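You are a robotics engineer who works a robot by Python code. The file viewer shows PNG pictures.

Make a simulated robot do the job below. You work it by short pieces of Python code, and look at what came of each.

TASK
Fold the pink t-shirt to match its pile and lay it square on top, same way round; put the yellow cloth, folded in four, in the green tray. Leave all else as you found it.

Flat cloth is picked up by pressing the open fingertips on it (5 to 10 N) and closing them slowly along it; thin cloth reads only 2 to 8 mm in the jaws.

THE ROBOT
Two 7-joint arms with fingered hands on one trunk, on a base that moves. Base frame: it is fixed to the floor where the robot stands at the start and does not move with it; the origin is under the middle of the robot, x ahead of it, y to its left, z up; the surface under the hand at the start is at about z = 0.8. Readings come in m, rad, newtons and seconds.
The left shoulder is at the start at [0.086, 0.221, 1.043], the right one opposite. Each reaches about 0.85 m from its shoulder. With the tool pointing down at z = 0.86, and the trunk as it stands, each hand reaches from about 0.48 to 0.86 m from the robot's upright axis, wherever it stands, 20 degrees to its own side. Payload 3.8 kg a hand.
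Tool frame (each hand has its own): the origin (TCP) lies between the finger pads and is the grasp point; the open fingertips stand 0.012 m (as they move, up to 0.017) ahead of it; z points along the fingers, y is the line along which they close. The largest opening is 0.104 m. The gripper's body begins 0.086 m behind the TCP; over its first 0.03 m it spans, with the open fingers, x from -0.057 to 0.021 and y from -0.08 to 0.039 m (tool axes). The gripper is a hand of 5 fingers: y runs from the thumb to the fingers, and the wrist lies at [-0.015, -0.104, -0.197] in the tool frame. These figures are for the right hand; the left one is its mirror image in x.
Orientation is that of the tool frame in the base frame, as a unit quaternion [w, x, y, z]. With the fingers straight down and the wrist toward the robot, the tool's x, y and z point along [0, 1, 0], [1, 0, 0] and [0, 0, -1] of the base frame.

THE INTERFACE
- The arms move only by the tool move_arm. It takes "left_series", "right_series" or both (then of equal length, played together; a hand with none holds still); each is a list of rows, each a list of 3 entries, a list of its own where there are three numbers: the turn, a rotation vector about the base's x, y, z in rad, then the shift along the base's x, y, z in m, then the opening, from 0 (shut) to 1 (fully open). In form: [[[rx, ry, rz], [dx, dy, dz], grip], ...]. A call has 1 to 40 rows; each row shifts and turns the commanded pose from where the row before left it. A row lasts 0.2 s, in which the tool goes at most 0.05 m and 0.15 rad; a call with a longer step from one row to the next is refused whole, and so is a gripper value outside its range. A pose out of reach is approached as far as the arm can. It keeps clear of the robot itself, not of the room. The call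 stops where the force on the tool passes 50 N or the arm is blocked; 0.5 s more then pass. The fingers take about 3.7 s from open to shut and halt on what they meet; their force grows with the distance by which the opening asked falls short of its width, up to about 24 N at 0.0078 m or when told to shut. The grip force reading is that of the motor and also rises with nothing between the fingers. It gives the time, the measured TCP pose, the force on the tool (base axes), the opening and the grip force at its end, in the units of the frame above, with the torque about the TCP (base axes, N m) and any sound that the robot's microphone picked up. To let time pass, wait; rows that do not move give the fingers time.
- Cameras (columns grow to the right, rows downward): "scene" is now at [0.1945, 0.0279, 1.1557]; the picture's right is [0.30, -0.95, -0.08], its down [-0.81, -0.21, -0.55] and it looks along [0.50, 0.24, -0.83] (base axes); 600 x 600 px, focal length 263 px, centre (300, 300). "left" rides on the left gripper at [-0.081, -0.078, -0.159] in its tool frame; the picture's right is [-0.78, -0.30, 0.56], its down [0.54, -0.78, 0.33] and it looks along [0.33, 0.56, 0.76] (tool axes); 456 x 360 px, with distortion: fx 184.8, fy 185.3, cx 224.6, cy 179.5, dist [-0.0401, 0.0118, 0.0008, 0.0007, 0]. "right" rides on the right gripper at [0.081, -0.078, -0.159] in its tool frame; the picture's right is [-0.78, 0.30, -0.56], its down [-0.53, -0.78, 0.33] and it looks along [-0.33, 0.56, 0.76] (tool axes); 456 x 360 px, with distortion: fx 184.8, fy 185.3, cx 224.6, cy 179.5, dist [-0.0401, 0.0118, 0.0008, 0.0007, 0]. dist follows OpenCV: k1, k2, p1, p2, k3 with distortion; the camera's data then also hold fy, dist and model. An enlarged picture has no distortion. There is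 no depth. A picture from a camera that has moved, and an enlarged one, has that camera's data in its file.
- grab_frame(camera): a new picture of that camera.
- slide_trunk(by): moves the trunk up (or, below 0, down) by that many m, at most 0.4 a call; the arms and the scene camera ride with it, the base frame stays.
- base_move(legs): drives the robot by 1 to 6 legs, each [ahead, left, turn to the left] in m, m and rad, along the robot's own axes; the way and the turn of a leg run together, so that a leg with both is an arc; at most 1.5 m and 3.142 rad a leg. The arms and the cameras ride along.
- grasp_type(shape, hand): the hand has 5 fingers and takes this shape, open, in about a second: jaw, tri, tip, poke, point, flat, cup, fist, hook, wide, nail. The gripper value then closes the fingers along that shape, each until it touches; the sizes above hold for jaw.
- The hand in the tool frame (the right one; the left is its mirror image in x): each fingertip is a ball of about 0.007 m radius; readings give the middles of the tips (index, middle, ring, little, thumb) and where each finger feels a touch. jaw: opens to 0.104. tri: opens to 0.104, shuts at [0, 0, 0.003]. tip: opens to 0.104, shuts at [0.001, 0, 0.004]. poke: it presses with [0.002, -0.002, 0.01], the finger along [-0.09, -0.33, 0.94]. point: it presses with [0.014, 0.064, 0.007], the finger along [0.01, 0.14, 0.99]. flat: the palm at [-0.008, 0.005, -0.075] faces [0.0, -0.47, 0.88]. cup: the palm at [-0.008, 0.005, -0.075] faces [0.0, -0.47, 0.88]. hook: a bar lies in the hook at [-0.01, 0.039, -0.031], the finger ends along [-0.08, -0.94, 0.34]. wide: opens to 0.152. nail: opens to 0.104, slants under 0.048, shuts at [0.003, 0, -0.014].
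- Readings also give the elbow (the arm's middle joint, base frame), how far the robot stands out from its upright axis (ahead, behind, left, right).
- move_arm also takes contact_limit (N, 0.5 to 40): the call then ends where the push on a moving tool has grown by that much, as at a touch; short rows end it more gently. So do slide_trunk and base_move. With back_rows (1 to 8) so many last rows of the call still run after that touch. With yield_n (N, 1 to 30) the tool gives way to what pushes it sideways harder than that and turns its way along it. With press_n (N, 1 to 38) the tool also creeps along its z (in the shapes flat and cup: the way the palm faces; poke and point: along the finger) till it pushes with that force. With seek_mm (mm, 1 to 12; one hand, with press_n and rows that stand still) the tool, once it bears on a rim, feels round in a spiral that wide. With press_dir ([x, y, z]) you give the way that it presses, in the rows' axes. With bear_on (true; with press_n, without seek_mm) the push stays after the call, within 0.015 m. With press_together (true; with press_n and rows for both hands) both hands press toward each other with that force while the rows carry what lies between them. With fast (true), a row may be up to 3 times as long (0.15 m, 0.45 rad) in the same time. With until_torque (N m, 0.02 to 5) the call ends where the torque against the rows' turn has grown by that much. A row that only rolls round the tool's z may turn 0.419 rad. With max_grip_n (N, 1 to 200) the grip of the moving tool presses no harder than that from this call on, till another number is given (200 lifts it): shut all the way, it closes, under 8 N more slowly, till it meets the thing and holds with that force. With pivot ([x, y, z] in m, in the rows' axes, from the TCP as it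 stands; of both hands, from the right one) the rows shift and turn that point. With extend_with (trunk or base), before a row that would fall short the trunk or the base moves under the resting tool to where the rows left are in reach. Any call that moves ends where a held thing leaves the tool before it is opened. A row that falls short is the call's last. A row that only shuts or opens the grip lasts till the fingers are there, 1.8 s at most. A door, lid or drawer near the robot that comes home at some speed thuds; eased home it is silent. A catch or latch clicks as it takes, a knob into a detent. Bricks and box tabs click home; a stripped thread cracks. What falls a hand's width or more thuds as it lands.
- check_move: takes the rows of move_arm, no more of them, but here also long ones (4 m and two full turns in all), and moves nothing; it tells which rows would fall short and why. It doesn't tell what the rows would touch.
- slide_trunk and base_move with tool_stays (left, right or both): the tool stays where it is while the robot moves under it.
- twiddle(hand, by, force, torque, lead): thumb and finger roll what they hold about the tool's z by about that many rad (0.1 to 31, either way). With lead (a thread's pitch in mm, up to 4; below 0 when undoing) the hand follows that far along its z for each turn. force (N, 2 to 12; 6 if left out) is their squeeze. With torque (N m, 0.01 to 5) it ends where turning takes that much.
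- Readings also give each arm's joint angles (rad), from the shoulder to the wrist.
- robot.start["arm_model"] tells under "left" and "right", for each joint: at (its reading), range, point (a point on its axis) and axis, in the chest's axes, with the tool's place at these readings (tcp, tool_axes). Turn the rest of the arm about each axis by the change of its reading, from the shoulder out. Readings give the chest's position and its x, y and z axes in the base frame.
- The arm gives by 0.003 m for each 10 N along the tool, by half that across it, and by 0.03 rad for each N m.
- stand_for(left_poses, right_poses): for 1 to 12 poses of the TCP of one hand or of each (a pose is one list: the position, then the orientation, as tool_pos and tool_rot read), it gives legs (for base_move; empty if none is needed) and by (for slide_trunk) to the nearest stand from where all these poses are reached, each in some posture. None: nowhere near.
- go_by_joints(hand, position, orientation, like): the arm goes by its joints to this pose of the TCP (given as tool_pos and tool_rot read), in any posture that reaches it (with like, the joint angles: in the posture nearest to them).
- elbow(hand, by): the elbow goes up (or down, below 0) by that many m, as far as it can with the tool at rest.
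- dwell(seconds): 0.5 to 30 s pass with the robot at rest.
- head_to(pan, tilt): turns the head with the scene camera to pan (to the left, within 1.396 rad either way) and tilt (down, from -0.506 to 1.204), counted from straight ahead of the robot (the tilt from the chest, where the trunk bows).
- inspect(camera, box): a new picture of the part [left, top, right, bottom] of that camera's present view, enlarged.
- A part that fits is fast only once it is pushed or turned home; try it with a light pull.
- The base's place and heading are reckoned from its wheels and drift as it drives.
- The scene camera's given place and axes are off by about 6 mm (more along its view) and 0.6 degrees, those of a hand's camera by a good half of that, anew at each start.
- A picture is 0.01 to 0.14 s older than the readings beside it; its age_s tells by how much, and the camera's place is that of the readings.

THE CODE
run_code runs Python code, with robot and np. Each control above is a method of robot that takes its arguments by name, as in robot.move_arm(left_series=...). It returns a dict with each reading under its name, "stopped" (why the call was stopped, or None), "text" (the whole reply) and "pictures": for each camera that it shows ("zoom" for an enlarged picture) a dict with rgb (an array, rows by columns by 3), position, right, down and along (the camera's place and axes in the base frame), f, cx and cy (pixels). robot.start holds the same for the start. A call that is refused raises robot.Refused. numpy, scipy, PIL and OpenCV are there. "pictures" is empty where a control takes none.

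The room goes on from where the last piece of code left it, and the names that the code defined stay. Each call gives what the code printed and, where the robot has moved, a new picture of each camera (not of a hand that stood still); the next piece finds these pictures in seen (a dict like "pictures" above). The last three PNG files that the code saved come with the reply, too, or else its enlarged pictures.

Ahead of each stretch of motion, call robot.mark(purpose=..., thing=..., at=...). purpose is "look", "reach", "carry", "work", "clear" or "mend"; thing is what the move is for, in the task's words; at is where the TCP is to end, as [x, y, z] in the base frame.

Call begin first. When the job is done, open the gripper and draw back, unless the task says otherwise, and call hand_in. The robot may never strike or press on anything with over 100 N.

Request:
begin()

```text
The code runs in /workdir/runs/start0.
time: 0.0
left_tool_pos: [0.5291, 0.2069, 0.996]
left_tool_rot: [0.001, 0.708, 0.707, -0.002]
left_contact_force: [0.0, 0.0, 0.0]
left_moment: [0.0, 0.0, 0.0]
left_opening: 0.1037
left_grasp_force: 0.2
left_shape: jaw
left_fingertips: [[-0.0055, 0.0578, 0.0032], [0.0113, 0.059, 0.0041], [0.0281, 0.0602, -0.0001], [0.0429, 0.0564, -0.0188], [-0.0003, -0.0588, 0.0022]]
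left_joint angles: [1.648, 1.009, -0.876, 2.063, 1.185, -1.707, 0.876]
left_elbow: [0.2619, 0.4559, 1.0281]
right_tool_pos: [0.5269, -0.2346, 1.038]
right_tool_rot: [0.003, 0.708, 0.706, -0.002]
right_contact_force: [0.0, 0.0, 0.0]
right_moment: [0.0, 0.0, 0.0]
right_opening: 0.1037
right_grasp_force: 0.1
right_shape: jaw
right_fingertips: [[0.0063, 0.0578, 0.0031], [-0.0112, 0.0589, 0.0041], [-0.0286, 0.0592, 0.0002], [-0.0425, 0.0573, -0.0194], [0.0, -0.059, 0.0023]]
right_joint angles: [1.885, 1.082, -1.021, 1.993, 1.319, -1.686, 0.817]
right_elbow: [0.2449, -0.467, 1.065]
trunk travel left (down, up): [-0.134, 0.322]
robot x, y, heading: [-0.0014, 0.0003, 0.001]
stands out: [0.61, 0.32, 0.53, 0.54]
chest position: [0.048, 0.0, 1.0536]
chest axes: [[0.9634, 0.0, -0.2681], [0.0, 1.0, 0.0], [0.2681, 0.0, 0.9634]]
head pan, tilt: [0.321, 0.728]
at 0 s; pictures: scene, right, left
```

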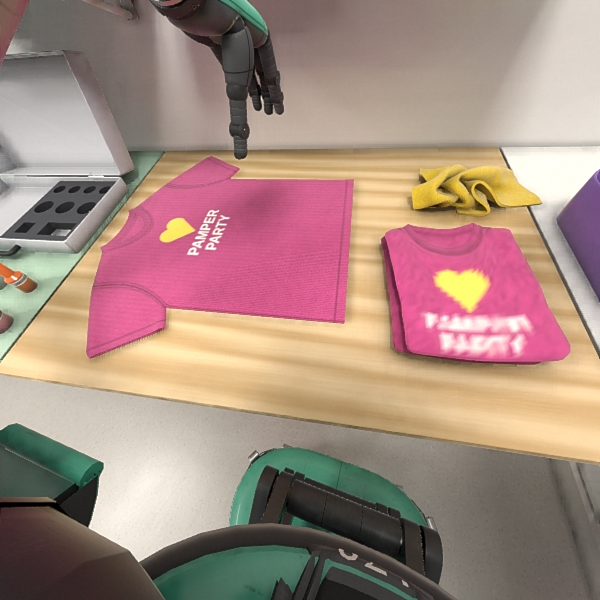

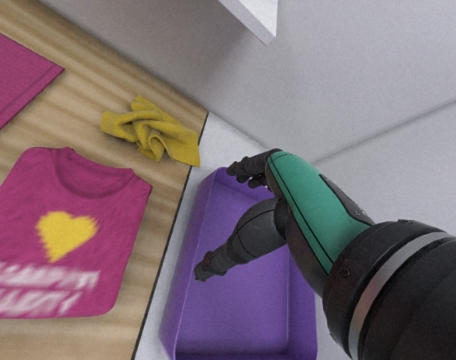

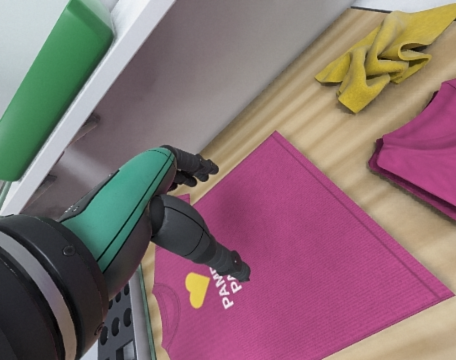

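```python
print(robot.start.keys())
for k,p in robot.start['pictures'].items():
    print(k,{a:b for a,b in p.items() if a!='rgb'})
print(robot.start['arm_model'])
from PIL import Image
r=robot.inspect(camera='scene',box=[60,130,380,380]); Image.fromarray(r['pictures']['zoom']['rgb']).save('a.png'); print({a:b for a,b in r['pictures']['zoom'].items() if a!='rgb'}, r['pictures']['zoom']['rgb'].shape)
r=robot.inspect(camera='scene',box=[360,150,590,380]); Image.fromarray(r['pictures']['zoom']['rgb']).save('b.png')
r=robot.inspect(camera='scene',box=[395,120,555,280]); Image.fromarray(r['pictures']['zoom']['rgb']).save('c.png')
```

```text
dict_keys(['stopped', 'text', 'time', 'left_tool_pos', 'left_tool_rot', 'left_contact_force', 'left_moment', 'left_opening', 'left_grasp_force', 'left_shape', 'left_fingertips', 'left_joint angles', 'left_elbow', 'right_tool_pos', 'right_tool_rot', 'right_contact_force', 'right_moment', 'right_opening', 'right_grasp_force', 'right_shape', 'right_fingertips', 'right_joint angles', 'right_elbow', 'trunk travel left (down, up)', 'robot x, y, heading', 'stands out', 'chest position', 'chest axes', 'head pan, tilt', 'pictures', 'arm_model'])
scene {'position': array([0.1945, 0.0279, 1.1557]), 'right': array([ 0.3042, -0.9489, -0.0846]), 'down': array([-0.808 , -0.2099, -0.5505]), 'along': array([ 0.5046,  0.2358, -0.8305]), 'f': 262.6, 'cx': 300.0, 'cy': 300.0, 'age_s': 0.021}
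right {'position': array([ 0.4477, -0.1528,  1.196 ]), 'right': array([ 0.2921, -0.7732,  0.5629]), 'down': array([-0.7783, -0.5343, -0.33  ]), 'along': array([ 0.5558, -0.3417, -0.7578]), 'f': 184.8, 'cx': 224.6, 'cy': 179.5, 'fy': 185.3, 'dist': array([-0.0401,  0.0118,  0.0008,  0.0007,  0.    ]), 'model': 'radial', 'age_s': 0.038}
left {'position': array([0.4505, 0.1268, 1.155 ]), 'right': array([-0.2997, -0.7774, -0.5532]), 'down': array([-0.7753,  0.5363, -0.3336]), 'along': array([ 0.556 ,  0.329 , -0.7634]), 'f': 184.8, 'cx': 224.6, 'cy': 179.5, 'fy': 185.3, 'dist': array([-0.0401,  0.0118,  0.0008,  0.0007,  0.    ]), 'model': 'radial', 'age_s': 0.02}
{'left': {'at': [1.64829, 1.00793, -0.87598, 2.0628, 1.18508, -1.70728, 0.87703], 'range': [[-1.15192, 2.96706], [-0.40143, 2.56563], [-2.56563, 2.56563], [0.03491, 2.51327], [-2.86234, 2.86234], [-2.00713, 2.00713], [-3.00197, 3.00197]], 'point': [[0.0396, 0.1521, 0.0002], [0.0396, 0.2211, 0.0002], [0.0862, 0.2952, 0.0038], [0.2126, 0.456, 0.0327], [0.2638, 0.3924, 0.105], [0.3253, 0.2228, 0.2361], [0.3689, 0.2225, 0.2026]], 'axis': [[0.0, -1.0, 0.0], [-0.0777, 0.0, 0.997], [-0.532, -0.8458, -0.0415], [0.5996, -0.3416, -0.7238], [-0.2758, 0.7608, -0.5875], [-0.4706, -0.6398, -0.6076], [-0.7928, 0.0044, 0.6095]], 'slides': [False, False, False, False, False, False, False], 'tcp': [0.4785, 0.2068, 0.0738], 'tool_axes': [[0.0032, 1.0, -0.0031], [0.9639, -0.0023, 0.2664], [0.2664, -0.0038, -0.9639]]}, 'right': {'at': [1.88461, 1.0828, -1.02137, 1.99282, 1.31947, -1.68669, 0.81699], 'range': [[-1.15192, 2.96706], [-0.40143, 2.56563], [-2.56563, 2.56563], [0.03491, 2.51327], [-2.86234, 2.86234], [-2.00713, 2.00713], [-3.00197, 3.00197]], 'point': [[0.0396, -0.1521, 0.0002], [0.0396, -0.2211, 0.0002], [0.0787, -0.2985, 0.0129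], [0.1862, -0.4672, 0.0641], [0.239, -0.4099, 0.1404], [0.3111, -0.2479, 0.2756], [0.3548, -0.2483, 0.2422]], 'axis': [[0.0, -1.0, 0.0], [0.3091, 0.0, -0.951], [0.446, -0.8832, 0.1449], [-0.7022, -0.2449, 0.6685], [0.3236, 0.7266, 0.6061], [0.4396, -0.6826, 0.5838], [0.7949, -0.0071, -0.6067]], 'slides': [False, False, False, False, False, False, False], 'tcp': [0.465, -0.2345, 0.1137], 'tool_axes': [[0.0042, 1.0, -0.0061], [0.963, -0.0024, 0.2697], [0.2696, -0.007, -0.9629]]}}
{'position': array([0.1945, 0.0279, 1.1557]), 'right': array([ 0.3042, -0.9489, -0.0846]), 'down': array([-0.808 , -0.2099, -0.5505]), 'along': array([ 0.5046,  0.2358, -0.8305]), 'f': 492.4, 'cx': 450.0, 'cy': 384.4, 'age_s': 0.021} (600, 600, 3)
at 0 s; pictures: a.png, b.png, c.png
```

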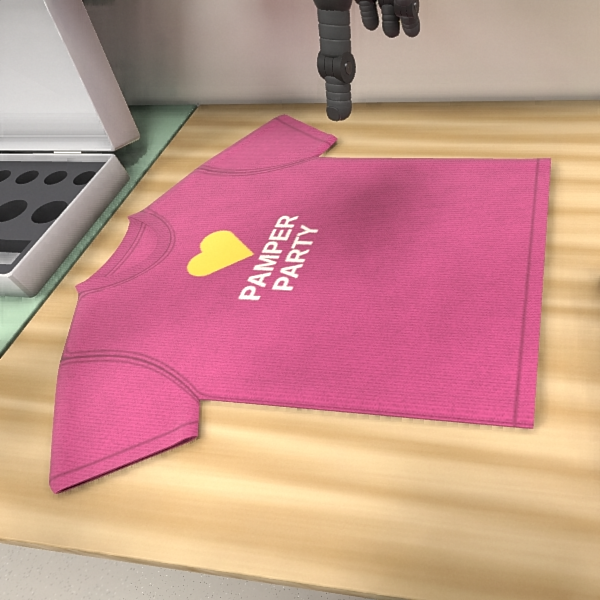

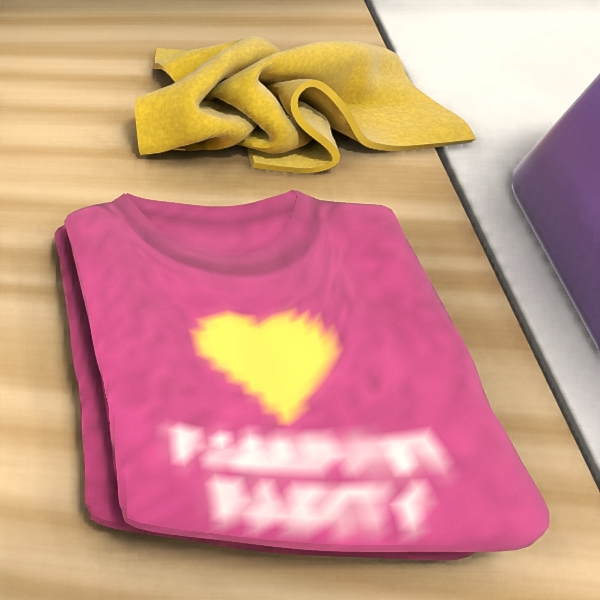

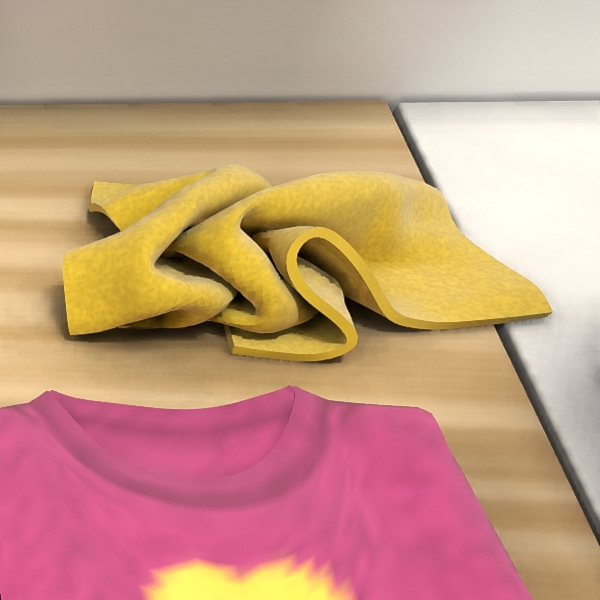

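```python
import copy
P={}
P['s0']=robot.grab_frame(camera='scene')['pictures']['scene']
P['l0']=robot.start['pictures']['left'];P['r0']=robot.start['pictures']['right']
robot.mark(purpose='look',thing='green tray',at=[0.529,0.207,0.996])
r=robot.head_to(pan=0.3,tilt=-0.15)
print(r['text'])
P['s1']=robot.grab_frame(camera='scene')['pictures']['scene']
Image.fromarray(P['s1']['rgb']).save('a.png')
r=robot.head_to(pan=-0.35,tilt=0.45)
P['s2']=robot.grab_frame(camera='scene')['pictures']['scene']
```

```text
time: 1.6
left_tool_pos: [0.529, 0.2069, 0.996]
left_tool_rot: [0.001, 0.708, 0.707, -0.002]
left_contact_force: [0.0, 0.0, 0.0]
left_moment: [-0.01, 0.0, 0.0]
left_opening: 0.1037
left_grasp_force: 0.1
left_shape: jaw
left_fingertips: [[-0.0055, 0.0578, 0.0032], [0.0113, 0.059, 0.0041], [0.0281, 0.0602, -0.0001], [0.0429, 0.0564, -0.0188], [-0.0003, -0.0588, 0.0022]]
left_joint angles: [1.648, 1.009, -0.876, 2.063, 1.185, -1.707, 0.876]
left_elbow: [0.2619, 0.4559, 1.0281]
right_tool_pos: [0.5269, -0.2346, 1.038]
right_tool_rot: [0.003, 0.708, 0.706, -0.002]
right_contact_force: [0.1, 0.0, 0.2]
right_moment: [0.0, 0.03, 0.0]
right_opening: 0.1037
right_grasp_force: 0.1
right_shape: jaw
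right_fingertips: [[0.0063, 0.0578, 0.0031], [-0.0112, 0.0589, 0.0041], [-0.0286, 0.0592, 0.0002], [-0.0425, 0.0573, -0.0194], [0.0, -0.059, 0.0023]]
right_joint angles: [1.885, 1.082, -1.021, 1.993, 1.319, -1.686, 0.817]
right_elbow: [0.2449, -0.467, 1.065]
trunk travel left (down, up): [-0.134, 0.322]
robot x, y, heading: [-0.0014, 0.0003, 0.001]
stands out: [0.61, 0.32, 0.53, 0.54]
chest position: [0.048, 0.0, 1.0536]
chest axes: [[0.9634, 0.0, -0.2681], [0.0, 1.0, 0.0], [0.2681, 0.0, 0.9634]]
head pan, tilt: [0.302, -0.15]
at 3 s; pictures: scene, a.png
```

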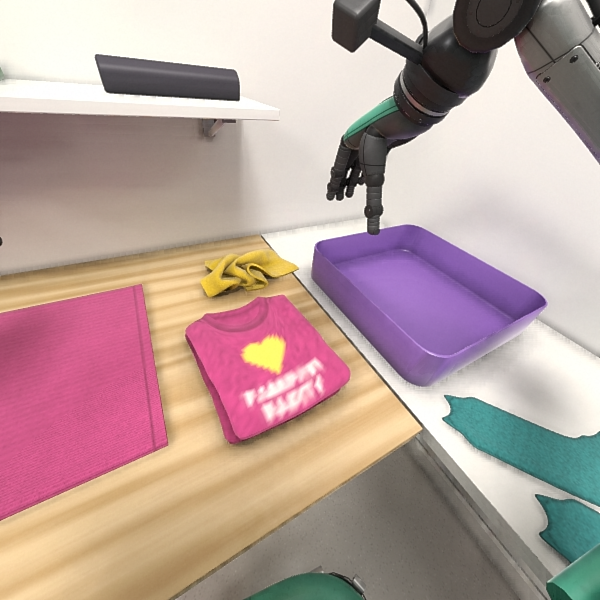

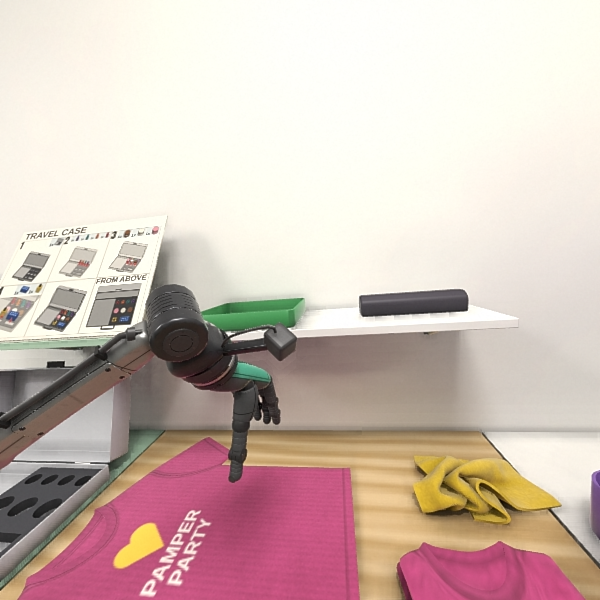

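```python
import cv2
from scipy.spatial.transform import Rotation as Rot
np.set_printoptions(precision=4,suppress=True)
def ray(p,u,v):
    if 'dist' in p and p['dist'] is not None:
        K=np.array([[p['f'],0,p['cx']],[0,p.get('fy',p['f']),p['cy']],[0,0,1]])
        xy=cv2.undistortPoints(np.array([[[u,v]]],float),K,np.array(p['dist']))[0,0]
    else: xy=((u-p['cx'])/p['f'],(v-p['cy'])/p['f'])
    d=p['along']+xy[0]*p['right']+xy[1]*p['down']
    return d/np.linalg.norm(d)
def hit(p,u,v,z):
    d=ray(p,u,v); return p['position']+d*(z-p['position'][2])/d[2]
def proj(p,X):
    X=np.asarray(X,float); d=X-p['position']
    z=d@p['along']; x=d@p['right']/z; y=d@p['down']/z
    if 'dist' in p and p['dist'] is not None:
        k1,k2,p1,p2,k3=p['dist']; r2=x*x+y*y; s=1+k1*r2+k2*r2*r2
        x,y=x*s+2*p1*x*y+p2*(r2+2*x*x), y*s+p1*(r2+2*y*y)+2*p2*x*y
    u=p['cx']+p['f']*x; v=p['cy']+p.get('fy',p['f'])*y
    return np.stack([np.where(z>0,u,-1e4),np.where(z>0,v,-1e4)],-1)
def tri(obs):
    A=np.zeros((3,3));b=np.zeros(3)
    for p,u,v in obs:
        d=ray(p,u,v);M=np.eye(3)-np.outer(d,d);A+=M;b+=M@p['position']
    X=np.linalg.solve(A,b)
    return X,[np.round(proj(p,X)-[u,v],1).tolist() for p,u,v in obs]
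def ortho(p,z,xr=(0.25,0.9),yr=(-0.25,0.7),res=0.001,grid=0.05,name=None,marks=()):
    xs=np.arange(xr[1],xr[0],-res);ys=np.arange(yr[1],yr[0],-res)
    X,Y=np.meshgrid(xs,ys,indexing='ij')
    uv=proj(p,np.stack([X,Y,np.full_like(X,z)],-1)).astype(np.float32)
    im=cv2.remap(p['rgb'],uv[...,0]-0.5,uv[...,1]-0.5,cv2.INTER_CUBIC).copy()
    if grid:
        ov=im.copy()
        for x in np.arange(np.ceil(xr[0]/grid)*grid,xr[1],grid):
            r=int(round((xr[1]-x)/res));cv2.line(ov,(0,r),(im.shape[1],r),(0,0,255),1)
        for y in np.arange(np.ceil(yr[0]/grid)*grid,yr[1],grid):
            c=int(round((yr[1]-y)/res));cv2.line(ov,(c,0),(c,im.shape[0]),(0,0,255),1)
        im=cv2.addWeighted(ov,0.3,im,0.7,0)
        for x in np.arange(np.ceil(xr[0]/grid)*grid,xr[1],grid):
            r=int(round((xr[1]-x)/res));cv2.putText(im,'%.2f'%x,(2,r-2),0,0.4,(0,0,160),1)
        for y in np.arange(np.ceil(yr[0]/grid)*grid,yr[1],grid):
            c=int(round((yr[1]-y)/res));cv2.putText(im,'%.2f'%y,(c+2,12),0,0.4,(0,0,160),1)
    for m in marks:
        cv2.circle(im,(int(round((yr[1]-m[1])/res)),int(round((xr[1]-m[0])/res))),3,(0,255,0),-1)
    if name: Image.fromarray(im).save(name)
    return im
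ortho(P['s0'],0.8,name='a.png')
ortho(P['s2'],0.8,yr=(-0.5,0.45),name='b.png')
ortho(P['l0'],0.8,name='c.png')
# height of table by triangulation
print(tri([(P['s0'],353.5,179.5),(P['l0'],275.5,130.5)]))
print(tri([(P['s0'],344.5,323),(P['l0'],454,294)]))
print(tri([(P['s0'],353.5,179.5),(P['r0'],65,69)]))
print(tri([(P['l0'],275.5,130.5),(P['r0'],65,69)]))
```

```text
(array([0.7351, 0.1114, 0.8106]), [[-1.6, 0.6], [0.8, -1.5]])
(array([0.3849, 0.0545, 0.8022]), [[-3.0, 0.4], [3.3, -2.5]])
(array([0.7393, 0.105 , 0.8048]), [[1.4, 2.3], [-1.4, -3.2]])
(array([0.753 , 0.1136, 0.7832]), [[0.5, 0.6], [0.4, -0.9]])
at 3 s; pictures: a.png, b.png, c.png
```

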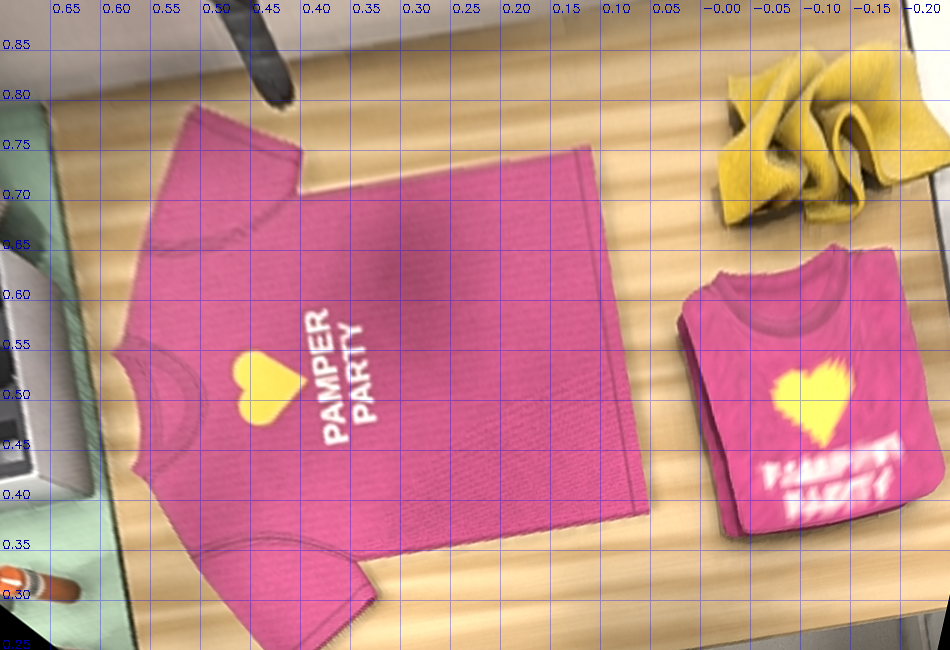

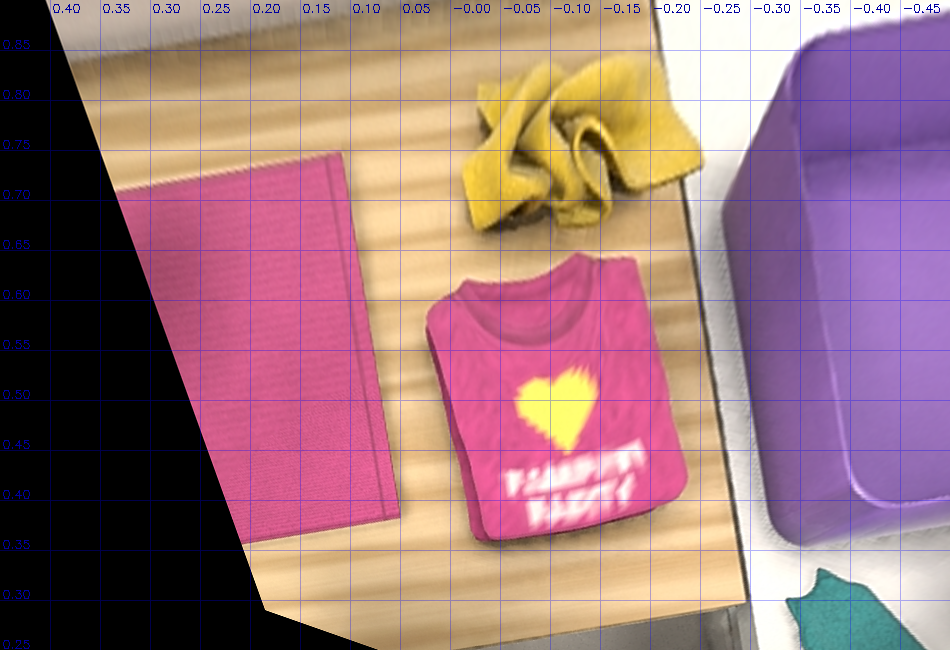

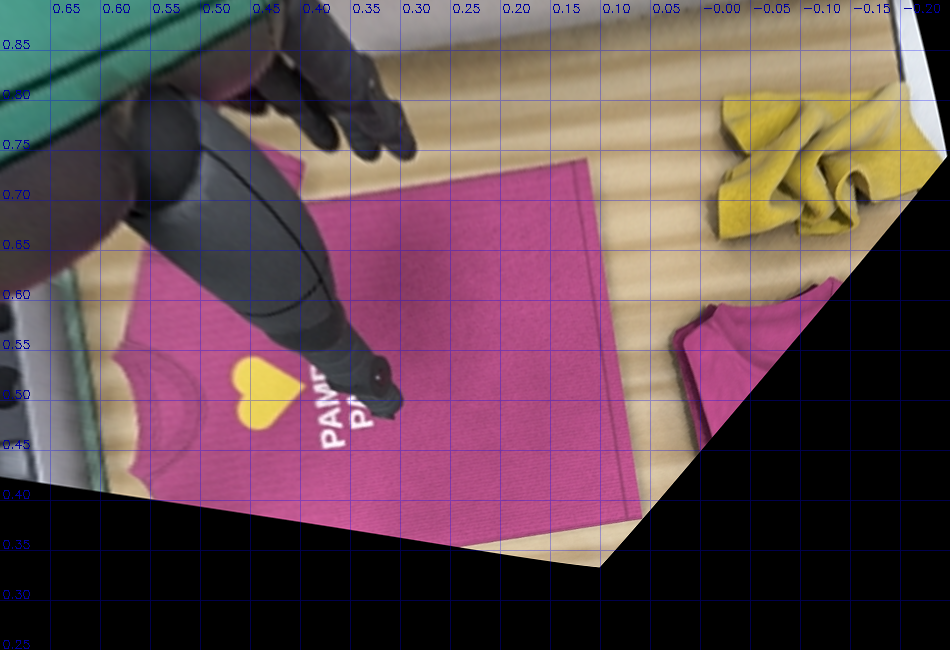

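```python
def zoom(cam,box,name):
    r=robot.inspect(camera=cam,box=box); p=r['pictures']['zoom']; Image.fromarray(p['rgb']).save(name); return p
P['z_pile1']=zoom('scene',[195,355,295,455],'a.png')
P['z_pile2']=zoom('scene',[170,275,370,475],'b.png')
P['z_pile3']=zoom('left',[356,70,456,230],'c.png')
```

```text
at 3 s; pictures: a.png, b.png, c.png
```

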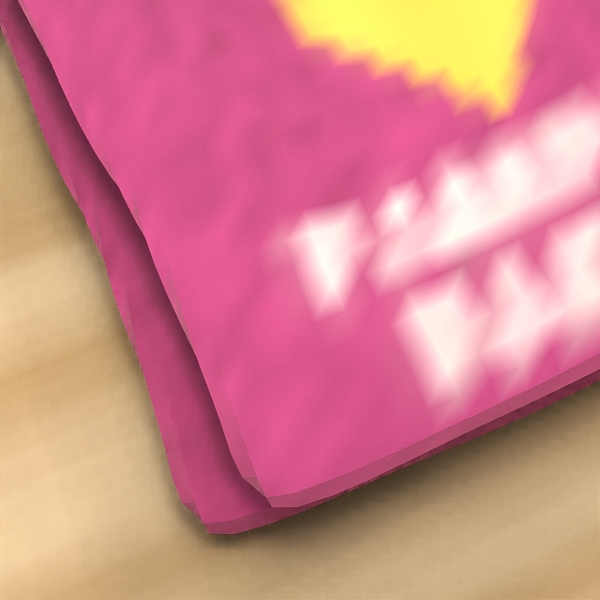

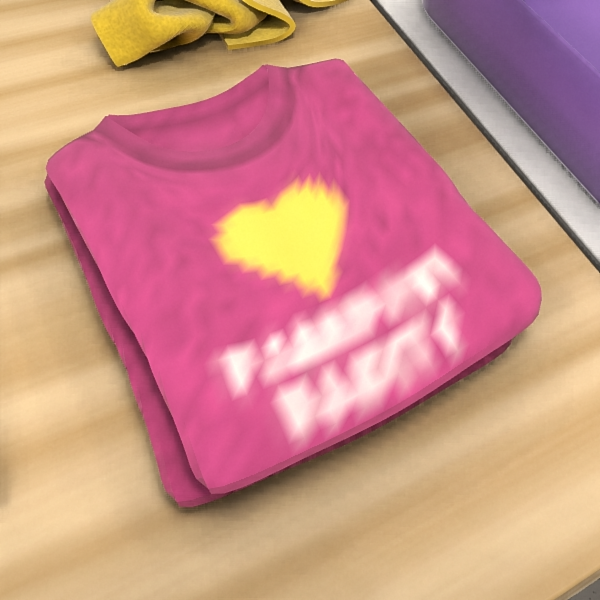

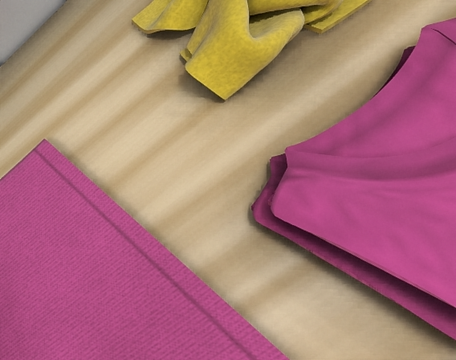

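```python
P['zr_pile']=zoom('right',[0,130,240,330],'a.png')
print({a:b for a,b in P['zr_pile'].items() if a!='rgb'})
ortho(P['s0'],0.802,xr=(0.15,0.9),yr=(0.0,0.75),res=0.001,name='b.png')
im=Image.fromarray(P['s1']['rgb']).crop((130,260,550,360)).resize((1260,300),Image.BICUBIC); 
im2=Image.fromarray(P['l0']['rgb']).crop((0,0,200,220)).resize((600,660),Image.BICUBIC)
c=Image.new('RGB',(1260,960));c.paste(im,(0,0));c.paste(im2,(0,300));c.paste(Image.fromarray(P['s2']['rgb']).crop((0,20,300,160)).resize((600,280)),(620,300));c.save('c.png')
for k in ['s1','s2']: print({a:b for a,b in P[k].items() if a!='rgb'})
```

```text
{'position': array([ 0.4477, -0.1528,  1.196 ]), 'right': array([ 0.2921, -0.7732,  0.5629]), 'down': array([-0.7783, -0.5343, -0.33  ]), 'along': array([ 0.5559, -0.3417, -0.7577]), 'f': 322.8, 'cx': 418.0, 'cy': 89.8, 'age_s': 0.023}
{'position': array([0.2201, 0.0271, 1.236 ]), 'right': array([ 0.2865, -0.9548, -0.0797]), 'down': array([-0.1268,  0.0447, -0.9909]), 'along': array([ 0.9497,  0.294 , -0.1082]), 'f': 262.6, 'cx': 300.0, 'cy': 300.0, 'age_s': 0.039}
{'position': array([ 0.2086, -0.0334,  1.1785]), 'right': array([-0.3313, -0.939 ,  0.0922]), 'down': array([-0.6358,  0.15  , -0.7572]), 'along': array([ 0.6971, -0.3095, -0.6467]), 'f': 262.6, 'cx': 300.0, 'cy': 300.0, 'age_s': 0.039}
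at 3 s; pictures: a.png, b.png, c.png
```

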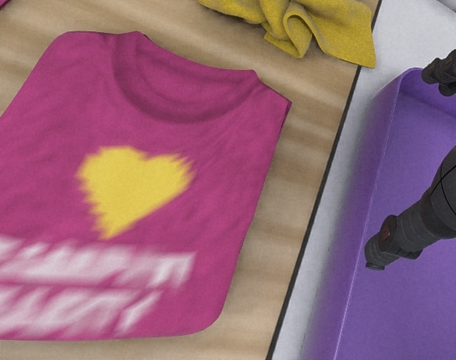

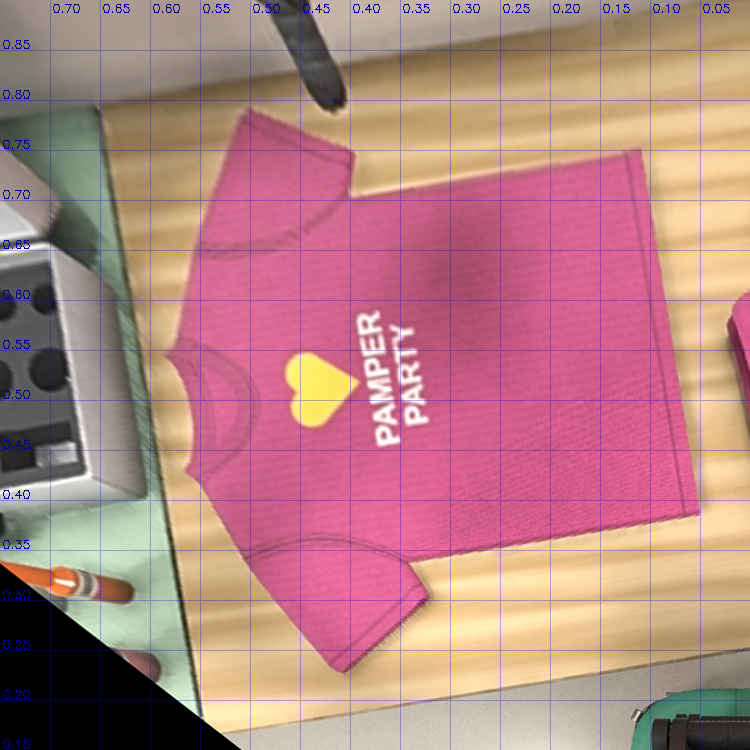

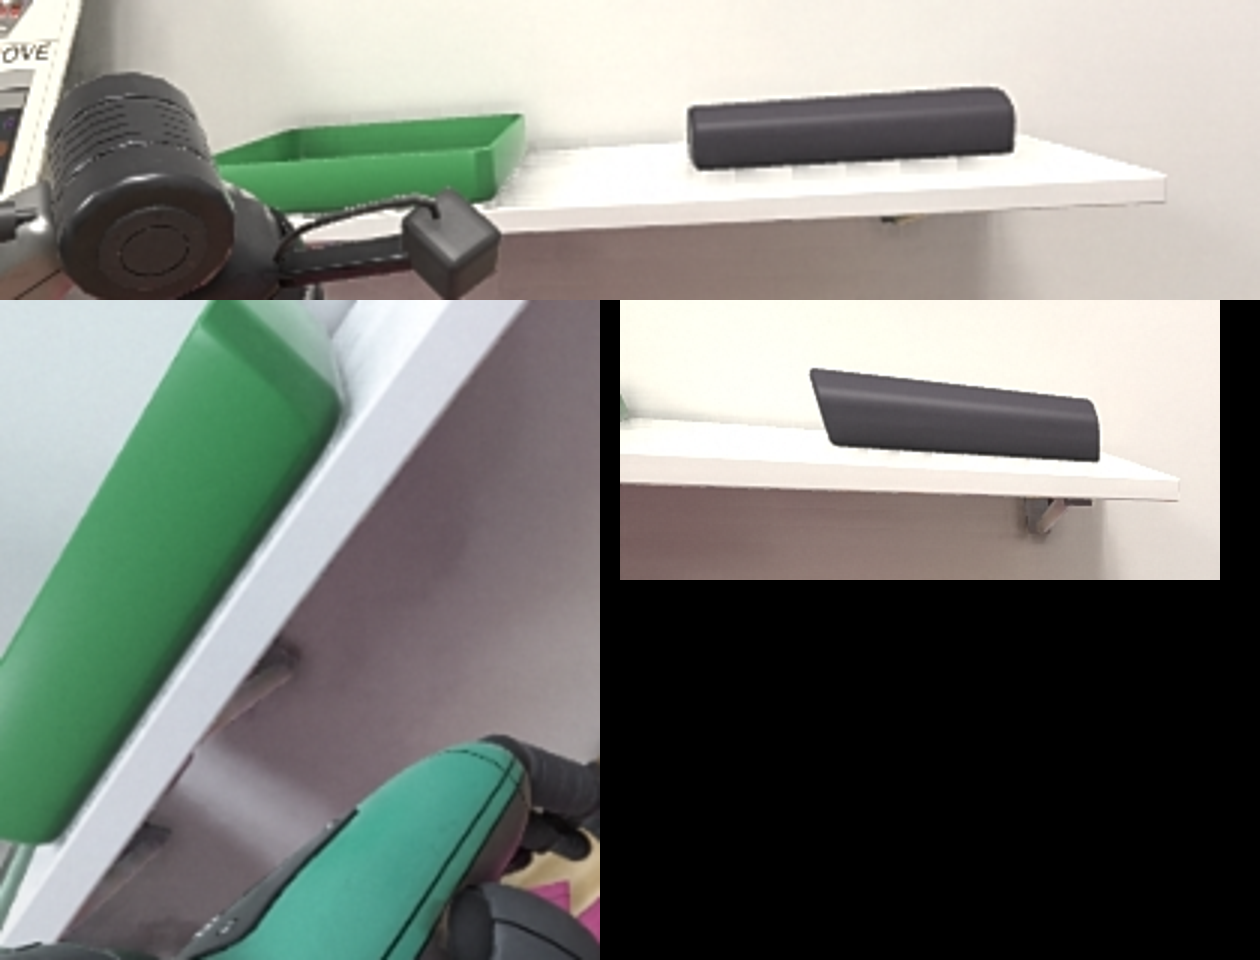

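```python
# shelf right front corner (top)
s1c=lambda u,v:(P['s1'],130+u/3,260+v/3)
s2c=lambda u,v:(P['s2'],(u-620)/2,20+(v-300)/2)
l0c=lambda u,v:(P['l0'],u/3,(v-300)/3)
print('shelf corner top',tri([s1c(1166,175),s2c(1178,479),(P['r0'],276,33)]))
print('shelf corner bot',tri([s1c(1166,201),s2c(1178,499),(P['r0'],267,43)]))
print('tray fr top',tri([s1c(484,150),l0c(222,305)]))
print('tray fr bot',tri([s1c(486,200),l0c(340,408)]))
zr=P['zr_pile']; z2=P['z_pile2']
print('heart tip',tri([(zr,107,239),(z2,325,297),(P['s0'],471,312)]))
print('collar L',tri([(zr,135,31),(z2,107,115),(P['z_pile3'],286,149)]))
print('collar R',tri([(zr,254,70),(z2,266,65),(P['z_pile3'],424,27)]))
print('shoulder R',tri([(zr,291,102),(z2,342,59)]))
for nm,uv in dict(backR=(500,147),backL=(165,151),frontL=(0,373),frontR=(600,463)).items(): print(nm,hit(P['s0'],*uv,0.8))
print('frontR corner',hit(P['s2'],423,430,0.8),'backR',hit(P['s2'],262,235,0.8))
```

```text
shelf corner top (array([ 0.7017, -0.1771,  1.1338]), [[0.6, 1.6], [0.5, 0.9], [1.8, -4.2]])
shelf corner bot (array([ 0.6989, -0.1764,  1.1211]), [[0.9, 1.4], [0.2, 0.7], [1.4, -3.6]])
tray fr top (array([0.7123, 0.2005, 1.1609]), [[-0.6, -0.2], [1.1, -0.6]])
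tray fr bot (array([0.7164, 0.202 , 1.1254]), [[0.2, 0.1], [-0.4, 0.1]])
heart tip (array([ 0.4275, -0.1111,  0.8328]), [[-2.6, -2.7], [3.2, -3.6], [0.2, 1.9]])
collar L (array([ 0.5888, -0.0146,  0.8237]), [[-0.6, -3.8], [-1.3, 8.0], [4.8, -5.3]])
collar R (array([ 0.6162, -0.1205,  0.8215]), [[-0.4, -2.1], [-1.3, 7.2], [5.4, -7.7]])
shoulder R (array([ 0.5971, -0.1716,  0.8385]), [[-1.1, -1.7], [3.3, 0.8]])
backR [ 0.9422 -0.198   0.8   ]
backL [0.799  0.6594 0.8   ]
frontL [0.1674 0.5338 0.8   ]
frontR [ 0.2928 -0.2464  0.8   ]
frontR corner [ 0.2965 -0.2946  0.8   ] backR [ 0.9313 -0.2022  0.8   ]
at 3 s; pictures: none, as the robot has not moved
```

```python
z1=robot.inspect(camera='scene',box=[100,380,190,470])['pictures']['zoom']['rgb']
robot.mark(purpose='look',thing='pink t-shirt',at=[0.529,0.207,0.996])
r=robot.head_to(pan=0.45,tilt=0.65)
P['s3']=p=robot.grab_frame(camera='scene')['pictures']['scene']
def zat(cam,p,X,h):
    u,v=proj(p,X); W,H=p['rgb'].shape[1],p['rgb'].shape[0]
    u=min(max(u,h),W-h);v=min(max(v,h),H-h)
    return robot.inspect(camera=cam,box=[int(u-h),int(v-h),int(u+h),int(v+h)])['pictures']['zoom']
z2_=zat('scene',p,[0.28,0.36,0.8],50)['rgb']; z3=zat('scene',p,[0.49,0.55,0.8],50)['rgb']
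Image.fromarray(z1).save('a.png');Image.fromarray(z2_).save('b.png');Image.fromarray(z3).save('c.png')
```

```text
at 5 s; pictures: scene, a.png, b.png, c.png
```

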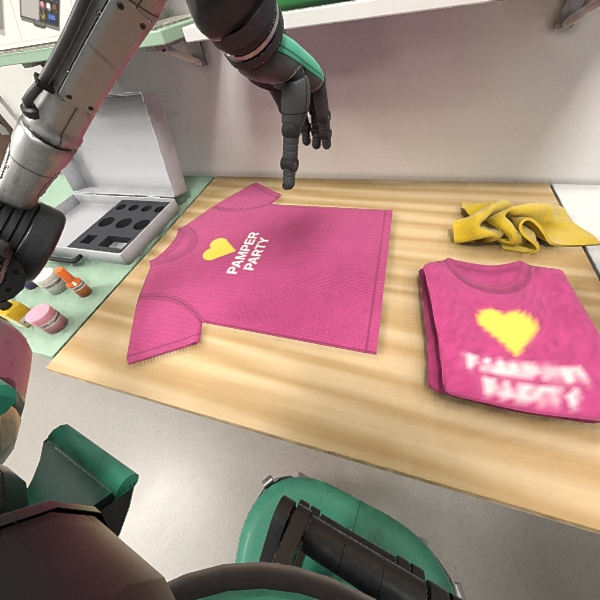

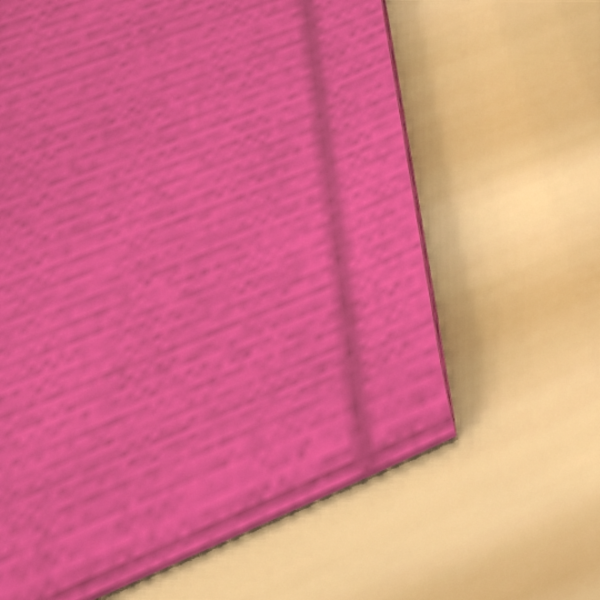

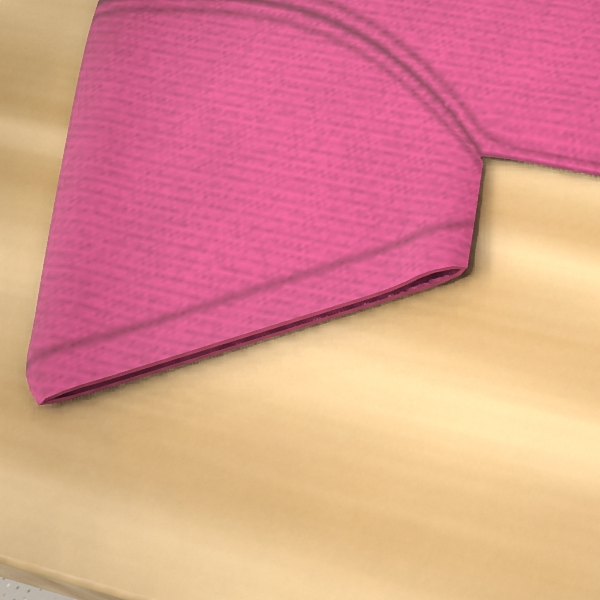

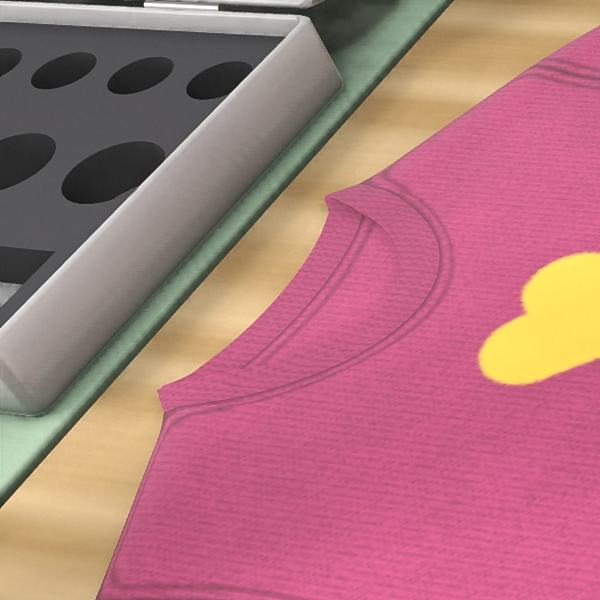

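```python
PSI=np.radians(9.3)
RT=Rot.from_euler('z',PSI).as_matrix()   # table axes -> base axes
OT=np.zeros(3)
def T2B(q): return np.asarray(q,float)@RT.T+OT
def B2T(x): return (np.asarray(x,float)-OT)@RT
def inT(p):
    q=dict(p); q['position']=B2T(p['position'])
    for k in ('right','down','along'): q[k]=p[k]@RT
    return q
def orthoT(p,z,**k): return ortho(inT(p),z,**k)
ims=[orthoT(P[k],0.83,xr=(0.3,0.65),yr=(-0.33,-0.02),res=0.0007) for k in ('s0','s2','r0')]
Image.fromarray(np.hstack(ims)).save('a.png')
orthoT(P['s3'],0.803,xr=(0.22,0.92),yr=(-0.1,0.6),name='b.png')
AM=robot.start['arm_model']
def fk(h,q):
    m=AM[h]; R=np.eye(3);t=np.zeros(3);pts=[]
    for i in range(7):
        a=np.array(m['axis'][i]);a=a/np.linalg.norm(a);c=np.array(m['point'][i])
        pts.append(R@c+t)
        Ri=Rot.from_rotvec(a*(q[i]-m['at'][i])).as_matrix()
        t=R@(c-Ri@c)+t;R=R@Ri
    return R@np.array(m['tcp'])+t, R@np.array(m['tool_axes']).T, np.array(pts)
st=robot.start
Rc=np.array(st['chest axes']).T; pc=np.array(st['chest position'])
for h in ('left','right'):
    x,R,pts=fk(h,st[h+'_joint angles']); print(Rc@x+pc, st[h+'_tool_pos']); print(pts@Rc.T+pc)
```

```text
[0.5288 0.2072 0.9963] [0.5291, 0.2069, 0.996]
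[[0.0862 0.1521 1.0432]
 [0.0862 0.2211 1.0432]
 [0.132  0.2952 1.0342]
 [0.2613 0.4562 1.0281]
 [0.3301 0.3926 1.084 ]
 [0.4247 0.2231 1.1937]
 [0.4577 0.2228 1.1498]]
[ 0.5266 -0.2341  1.0389] [0.5269, -0.2346, 1.038]
[[ 0.0862 -0.1521  1.0432]
 [ 0.0862 -0.2211  1.0432]
 [ 0.1273 -0.2985  1.0449]
 [ 0.2448 -0.4671  1.0655]
 [ 0.316  -0.4097  1.1249]
 [ 0.4214 -0.2476  1.2359]
 [ 0.4547 -0.248   1.1921]]
at 5 s; pictures: a.png, b.png
```

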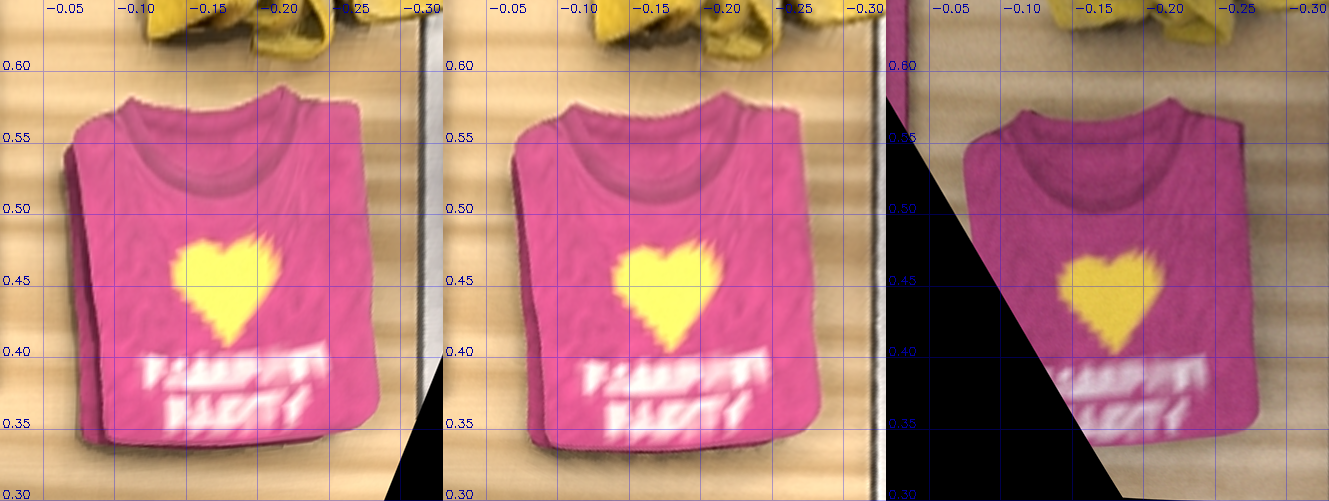

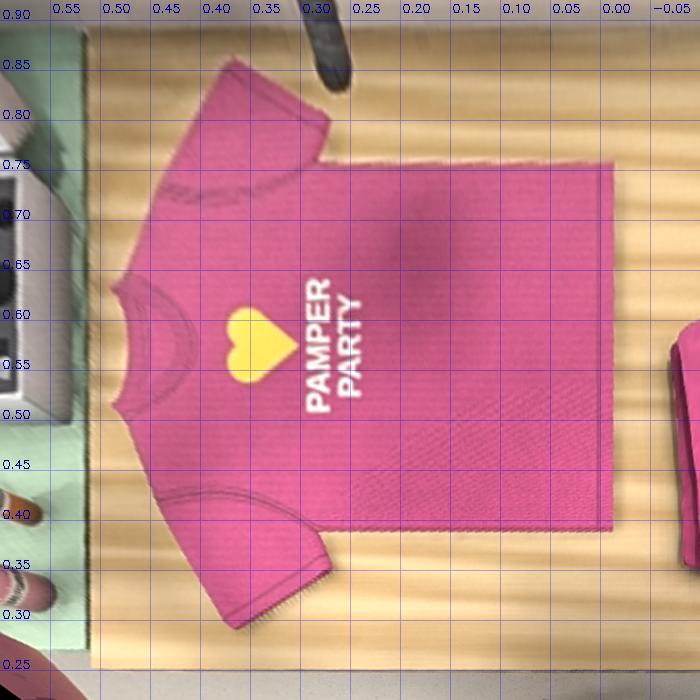

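```python
robot.mark(purpose='look',thing='free floor beside the table',at=[0.529,0.207,0.996])
r=robot.head_to(pan=1.35,tilt=0.6)
def Rtool(yaw=0,pitch=0,roll=0):
    """table axes. yaw: thumb->fingers direction from +u. pitch>0: fingers point along tool y (forward). roll about tool y"""
    R0=np.array([[0,1,0],[1,0,0],[0,0,-1.]]).T
    return (Rot.from_euler('z',yaw,degrees=True)*Rot.from_euler('y',-pitch,degrees=True)*Rot.from_euler('x',roll,degrees=True)).as_matrix()@R0
def quat(R):
    q=Rot.from_matrix(R).as_quat(); return [q[3],q[0],q[1],q[2]]
def Rq(q): return Rot.from_quat([q[1],q[2],q[3],q[0]]).as_matrix()
def pose(p,**k): return list(T2B(p))+quat(RT@Rtool(**k))
print(Rtool(pitch=30)[:,2], Rtool(roll=15)[:,2])
L=[pose([0.477,0.43,0.81]),pose([0.64,0.43,0.98],pitch=20),pose([0.37,0.43,0.83],pitch=30),pose([0.57,0.43,0.81]),pose([0.42,0.43,0.97]),pose([0.56,0.43,0.83],pitch=-25)]
Rr=[pose([0.477,0.02,0.81]),pose([0.64,0.02,0.98],pitch=20),pose([0.37,0.02,0.83],pitch=30),pose([0.57,0.02,0.81]),pose([0.42,0.02,0.97]),pose([0.56,0.02,0.83],pitch=-25)]
print(robot.stand_for(left_poses=L,right_poses=Rr)['text'])
```

```text
[ 0.5    0.    -0.866] [ 0.      0.2588 -0.9659]
legs: [[0.0, 0.075, 0.0]]
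by: 0.1
at 6 s; pictures: scene
```

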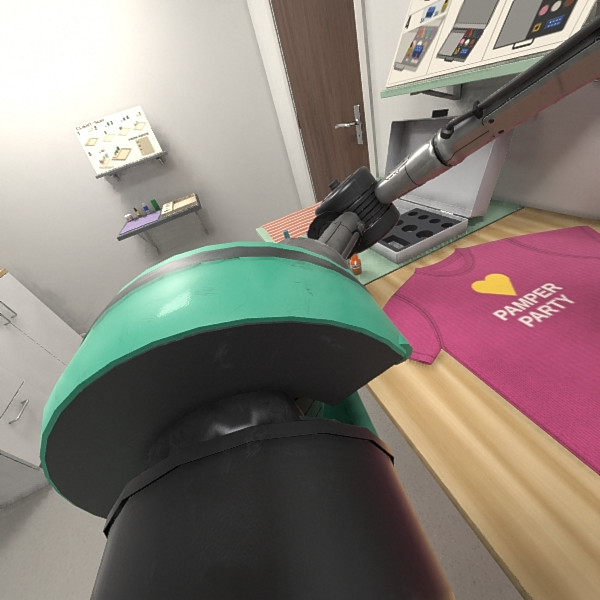

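```python
S={}
def upd(r):
    for k,v in r.items():
        if k not in ('pictures','text'): S[k]=v
    return r
upd(r)
def leg_to(u,v,hd):
    x,y,th=S['robot x, y, heading']
    tgt=T2B([u,v,0])[:2]; dth=PSI+np.radians(hd)-th
    d=np.array([[np.cos(th),np.sin(th)],[-np.sin(th),np.cos(th)]])@(tgt-[x,y])
    if abs(dth)>1e-4:
        V=np.array([[np.sin(dth),-(1-np.cos(dth))],[1-np.cos(dth),np.sin(dth)]])/dth
        d=np.linalg.solve(V,d)
    return [float(d[0]),float(d[1]),float(dth)]
def show(r=None):
    if r is not None: upd(r); print('stopped:',r['stopped'],'t',r.get('time'))
    for h in ('left','right'):
        print(h,'T',B2T(S[h+'_tool_pos']),'F',S[h+'_contact_force'],'open',S[h+'_opening'],'gf',S[h+'_grasp_force'],'q',S[h+'_joint angles'],'elbow',B2T(S[h+'_elbow']).round(2))
leg=leg_to(-0.10,0.225,0);print(leg)
robot.mark(purpose='reach',thing='pink t-shirt',at=list(T2B([0.477,0.43,0.81])))
r=upd(robot.head_to(pan=0.0,tilt=0.72))
r=upd(robot.base_move(legs=[leg]))
r=upd(robot.slide_trunk(by=0.12))
print(r['text']); show()
P['s4']=robot.grab_frame(camera='scene')['pictures']['scene']
orthoT(P['s4'],0.803,xr=(0.22,0.92),yr=(-0.35,0.6),name='a.png')
```

```text
[-0.11655870471137632, 0.2160324384085997, 0.16131562043547265]
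time: 12.5
left_tool_pos: [0.3571, 0.4949, 1.1147]
left_tool_rot: [0.001, 0.65, 0.76, -0.003]
left_contact_force: [0.0, -0.1, -0.2]
left_moment: [0.02, -0.03, 0.01]
left_opening: 0.1037
left_grasp_force: 0.1
left_shape: jaw
left_fingertips: [[-0.0055, 0.0578, 0.0032], [0.0113, 0.059, 0.0041], [0.0281, 0.0602, -0.0001], [0.0429, 0.0564, -0.0188], [-0.0003, -0.0588, 0.0022]]
left_joint angles: [1.258, 0.787, -0.641, 1.913, 0.942, -1.794, 0.712]
left_elbow: [0.0481, 0.6571, 1.111]
right_tool_pos: [0.423, 0.0583, 1.1557]
right_tool_rot: [0.002, 0.651, 0.759, -0.002]
right_contact_force: [-0.1, -0.4, 0.3]
right_moment: [0.04, 0.01, 0.02]
right_opening: 0.1037
right_grasp_force: 0.1
right_shape: jaw
right_fingertips: [[0.0063, 0.0578, 0.0031], [-0.0112, 0.0589, 0.0041], [-0.0286, 0.0592, 0.0002], [-0.0425, 0.0573, -0.0194], [0.0, -0.059, 0.0023]]
right_joint angles: [1.393, 0.85, -0.672, 1.854, 1.045, -1.813, 0.668]
right_elbow: [0.1749, -0.1768, 1.142]
trunk travel left (down, up): [-0.254, 0.202]
robot x, y, heading: [-0.1364, 0.2068, 0.157]
stands out: [0.61, 0.39, 0.5, 0.51]
chest position: [-0.132, 0.208, 1.1823]
chest axes: [[0.9818, 0.1552, -0.1092], [-0.1561, 0.9877, 0.0], [0.1079, 0.0171, 0.994]]
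head pan, tilt: [0.002, 0.719]
left T [0.4324 0.4307 1.1147] F [0.0, -0.1, -0.2] open 0.1037 gf 0.1 q [1.258, 0.787, -0.641, 1.913, 0.942, -1.794, 0.712] elbow [0.15 0.64 1.11]
right T [ 0.4269 -0.0108  1.1557] F [-0.1, -0.4, 0.3] open 0.1037 gf 0.1 q [1.393, 0.85, -0.672, 1.854, 1.045, -1.813, 0.668] elbow [ 0.14 -0.2   1.14]
at 12 s; pictures: scene, right, left, a.png
```

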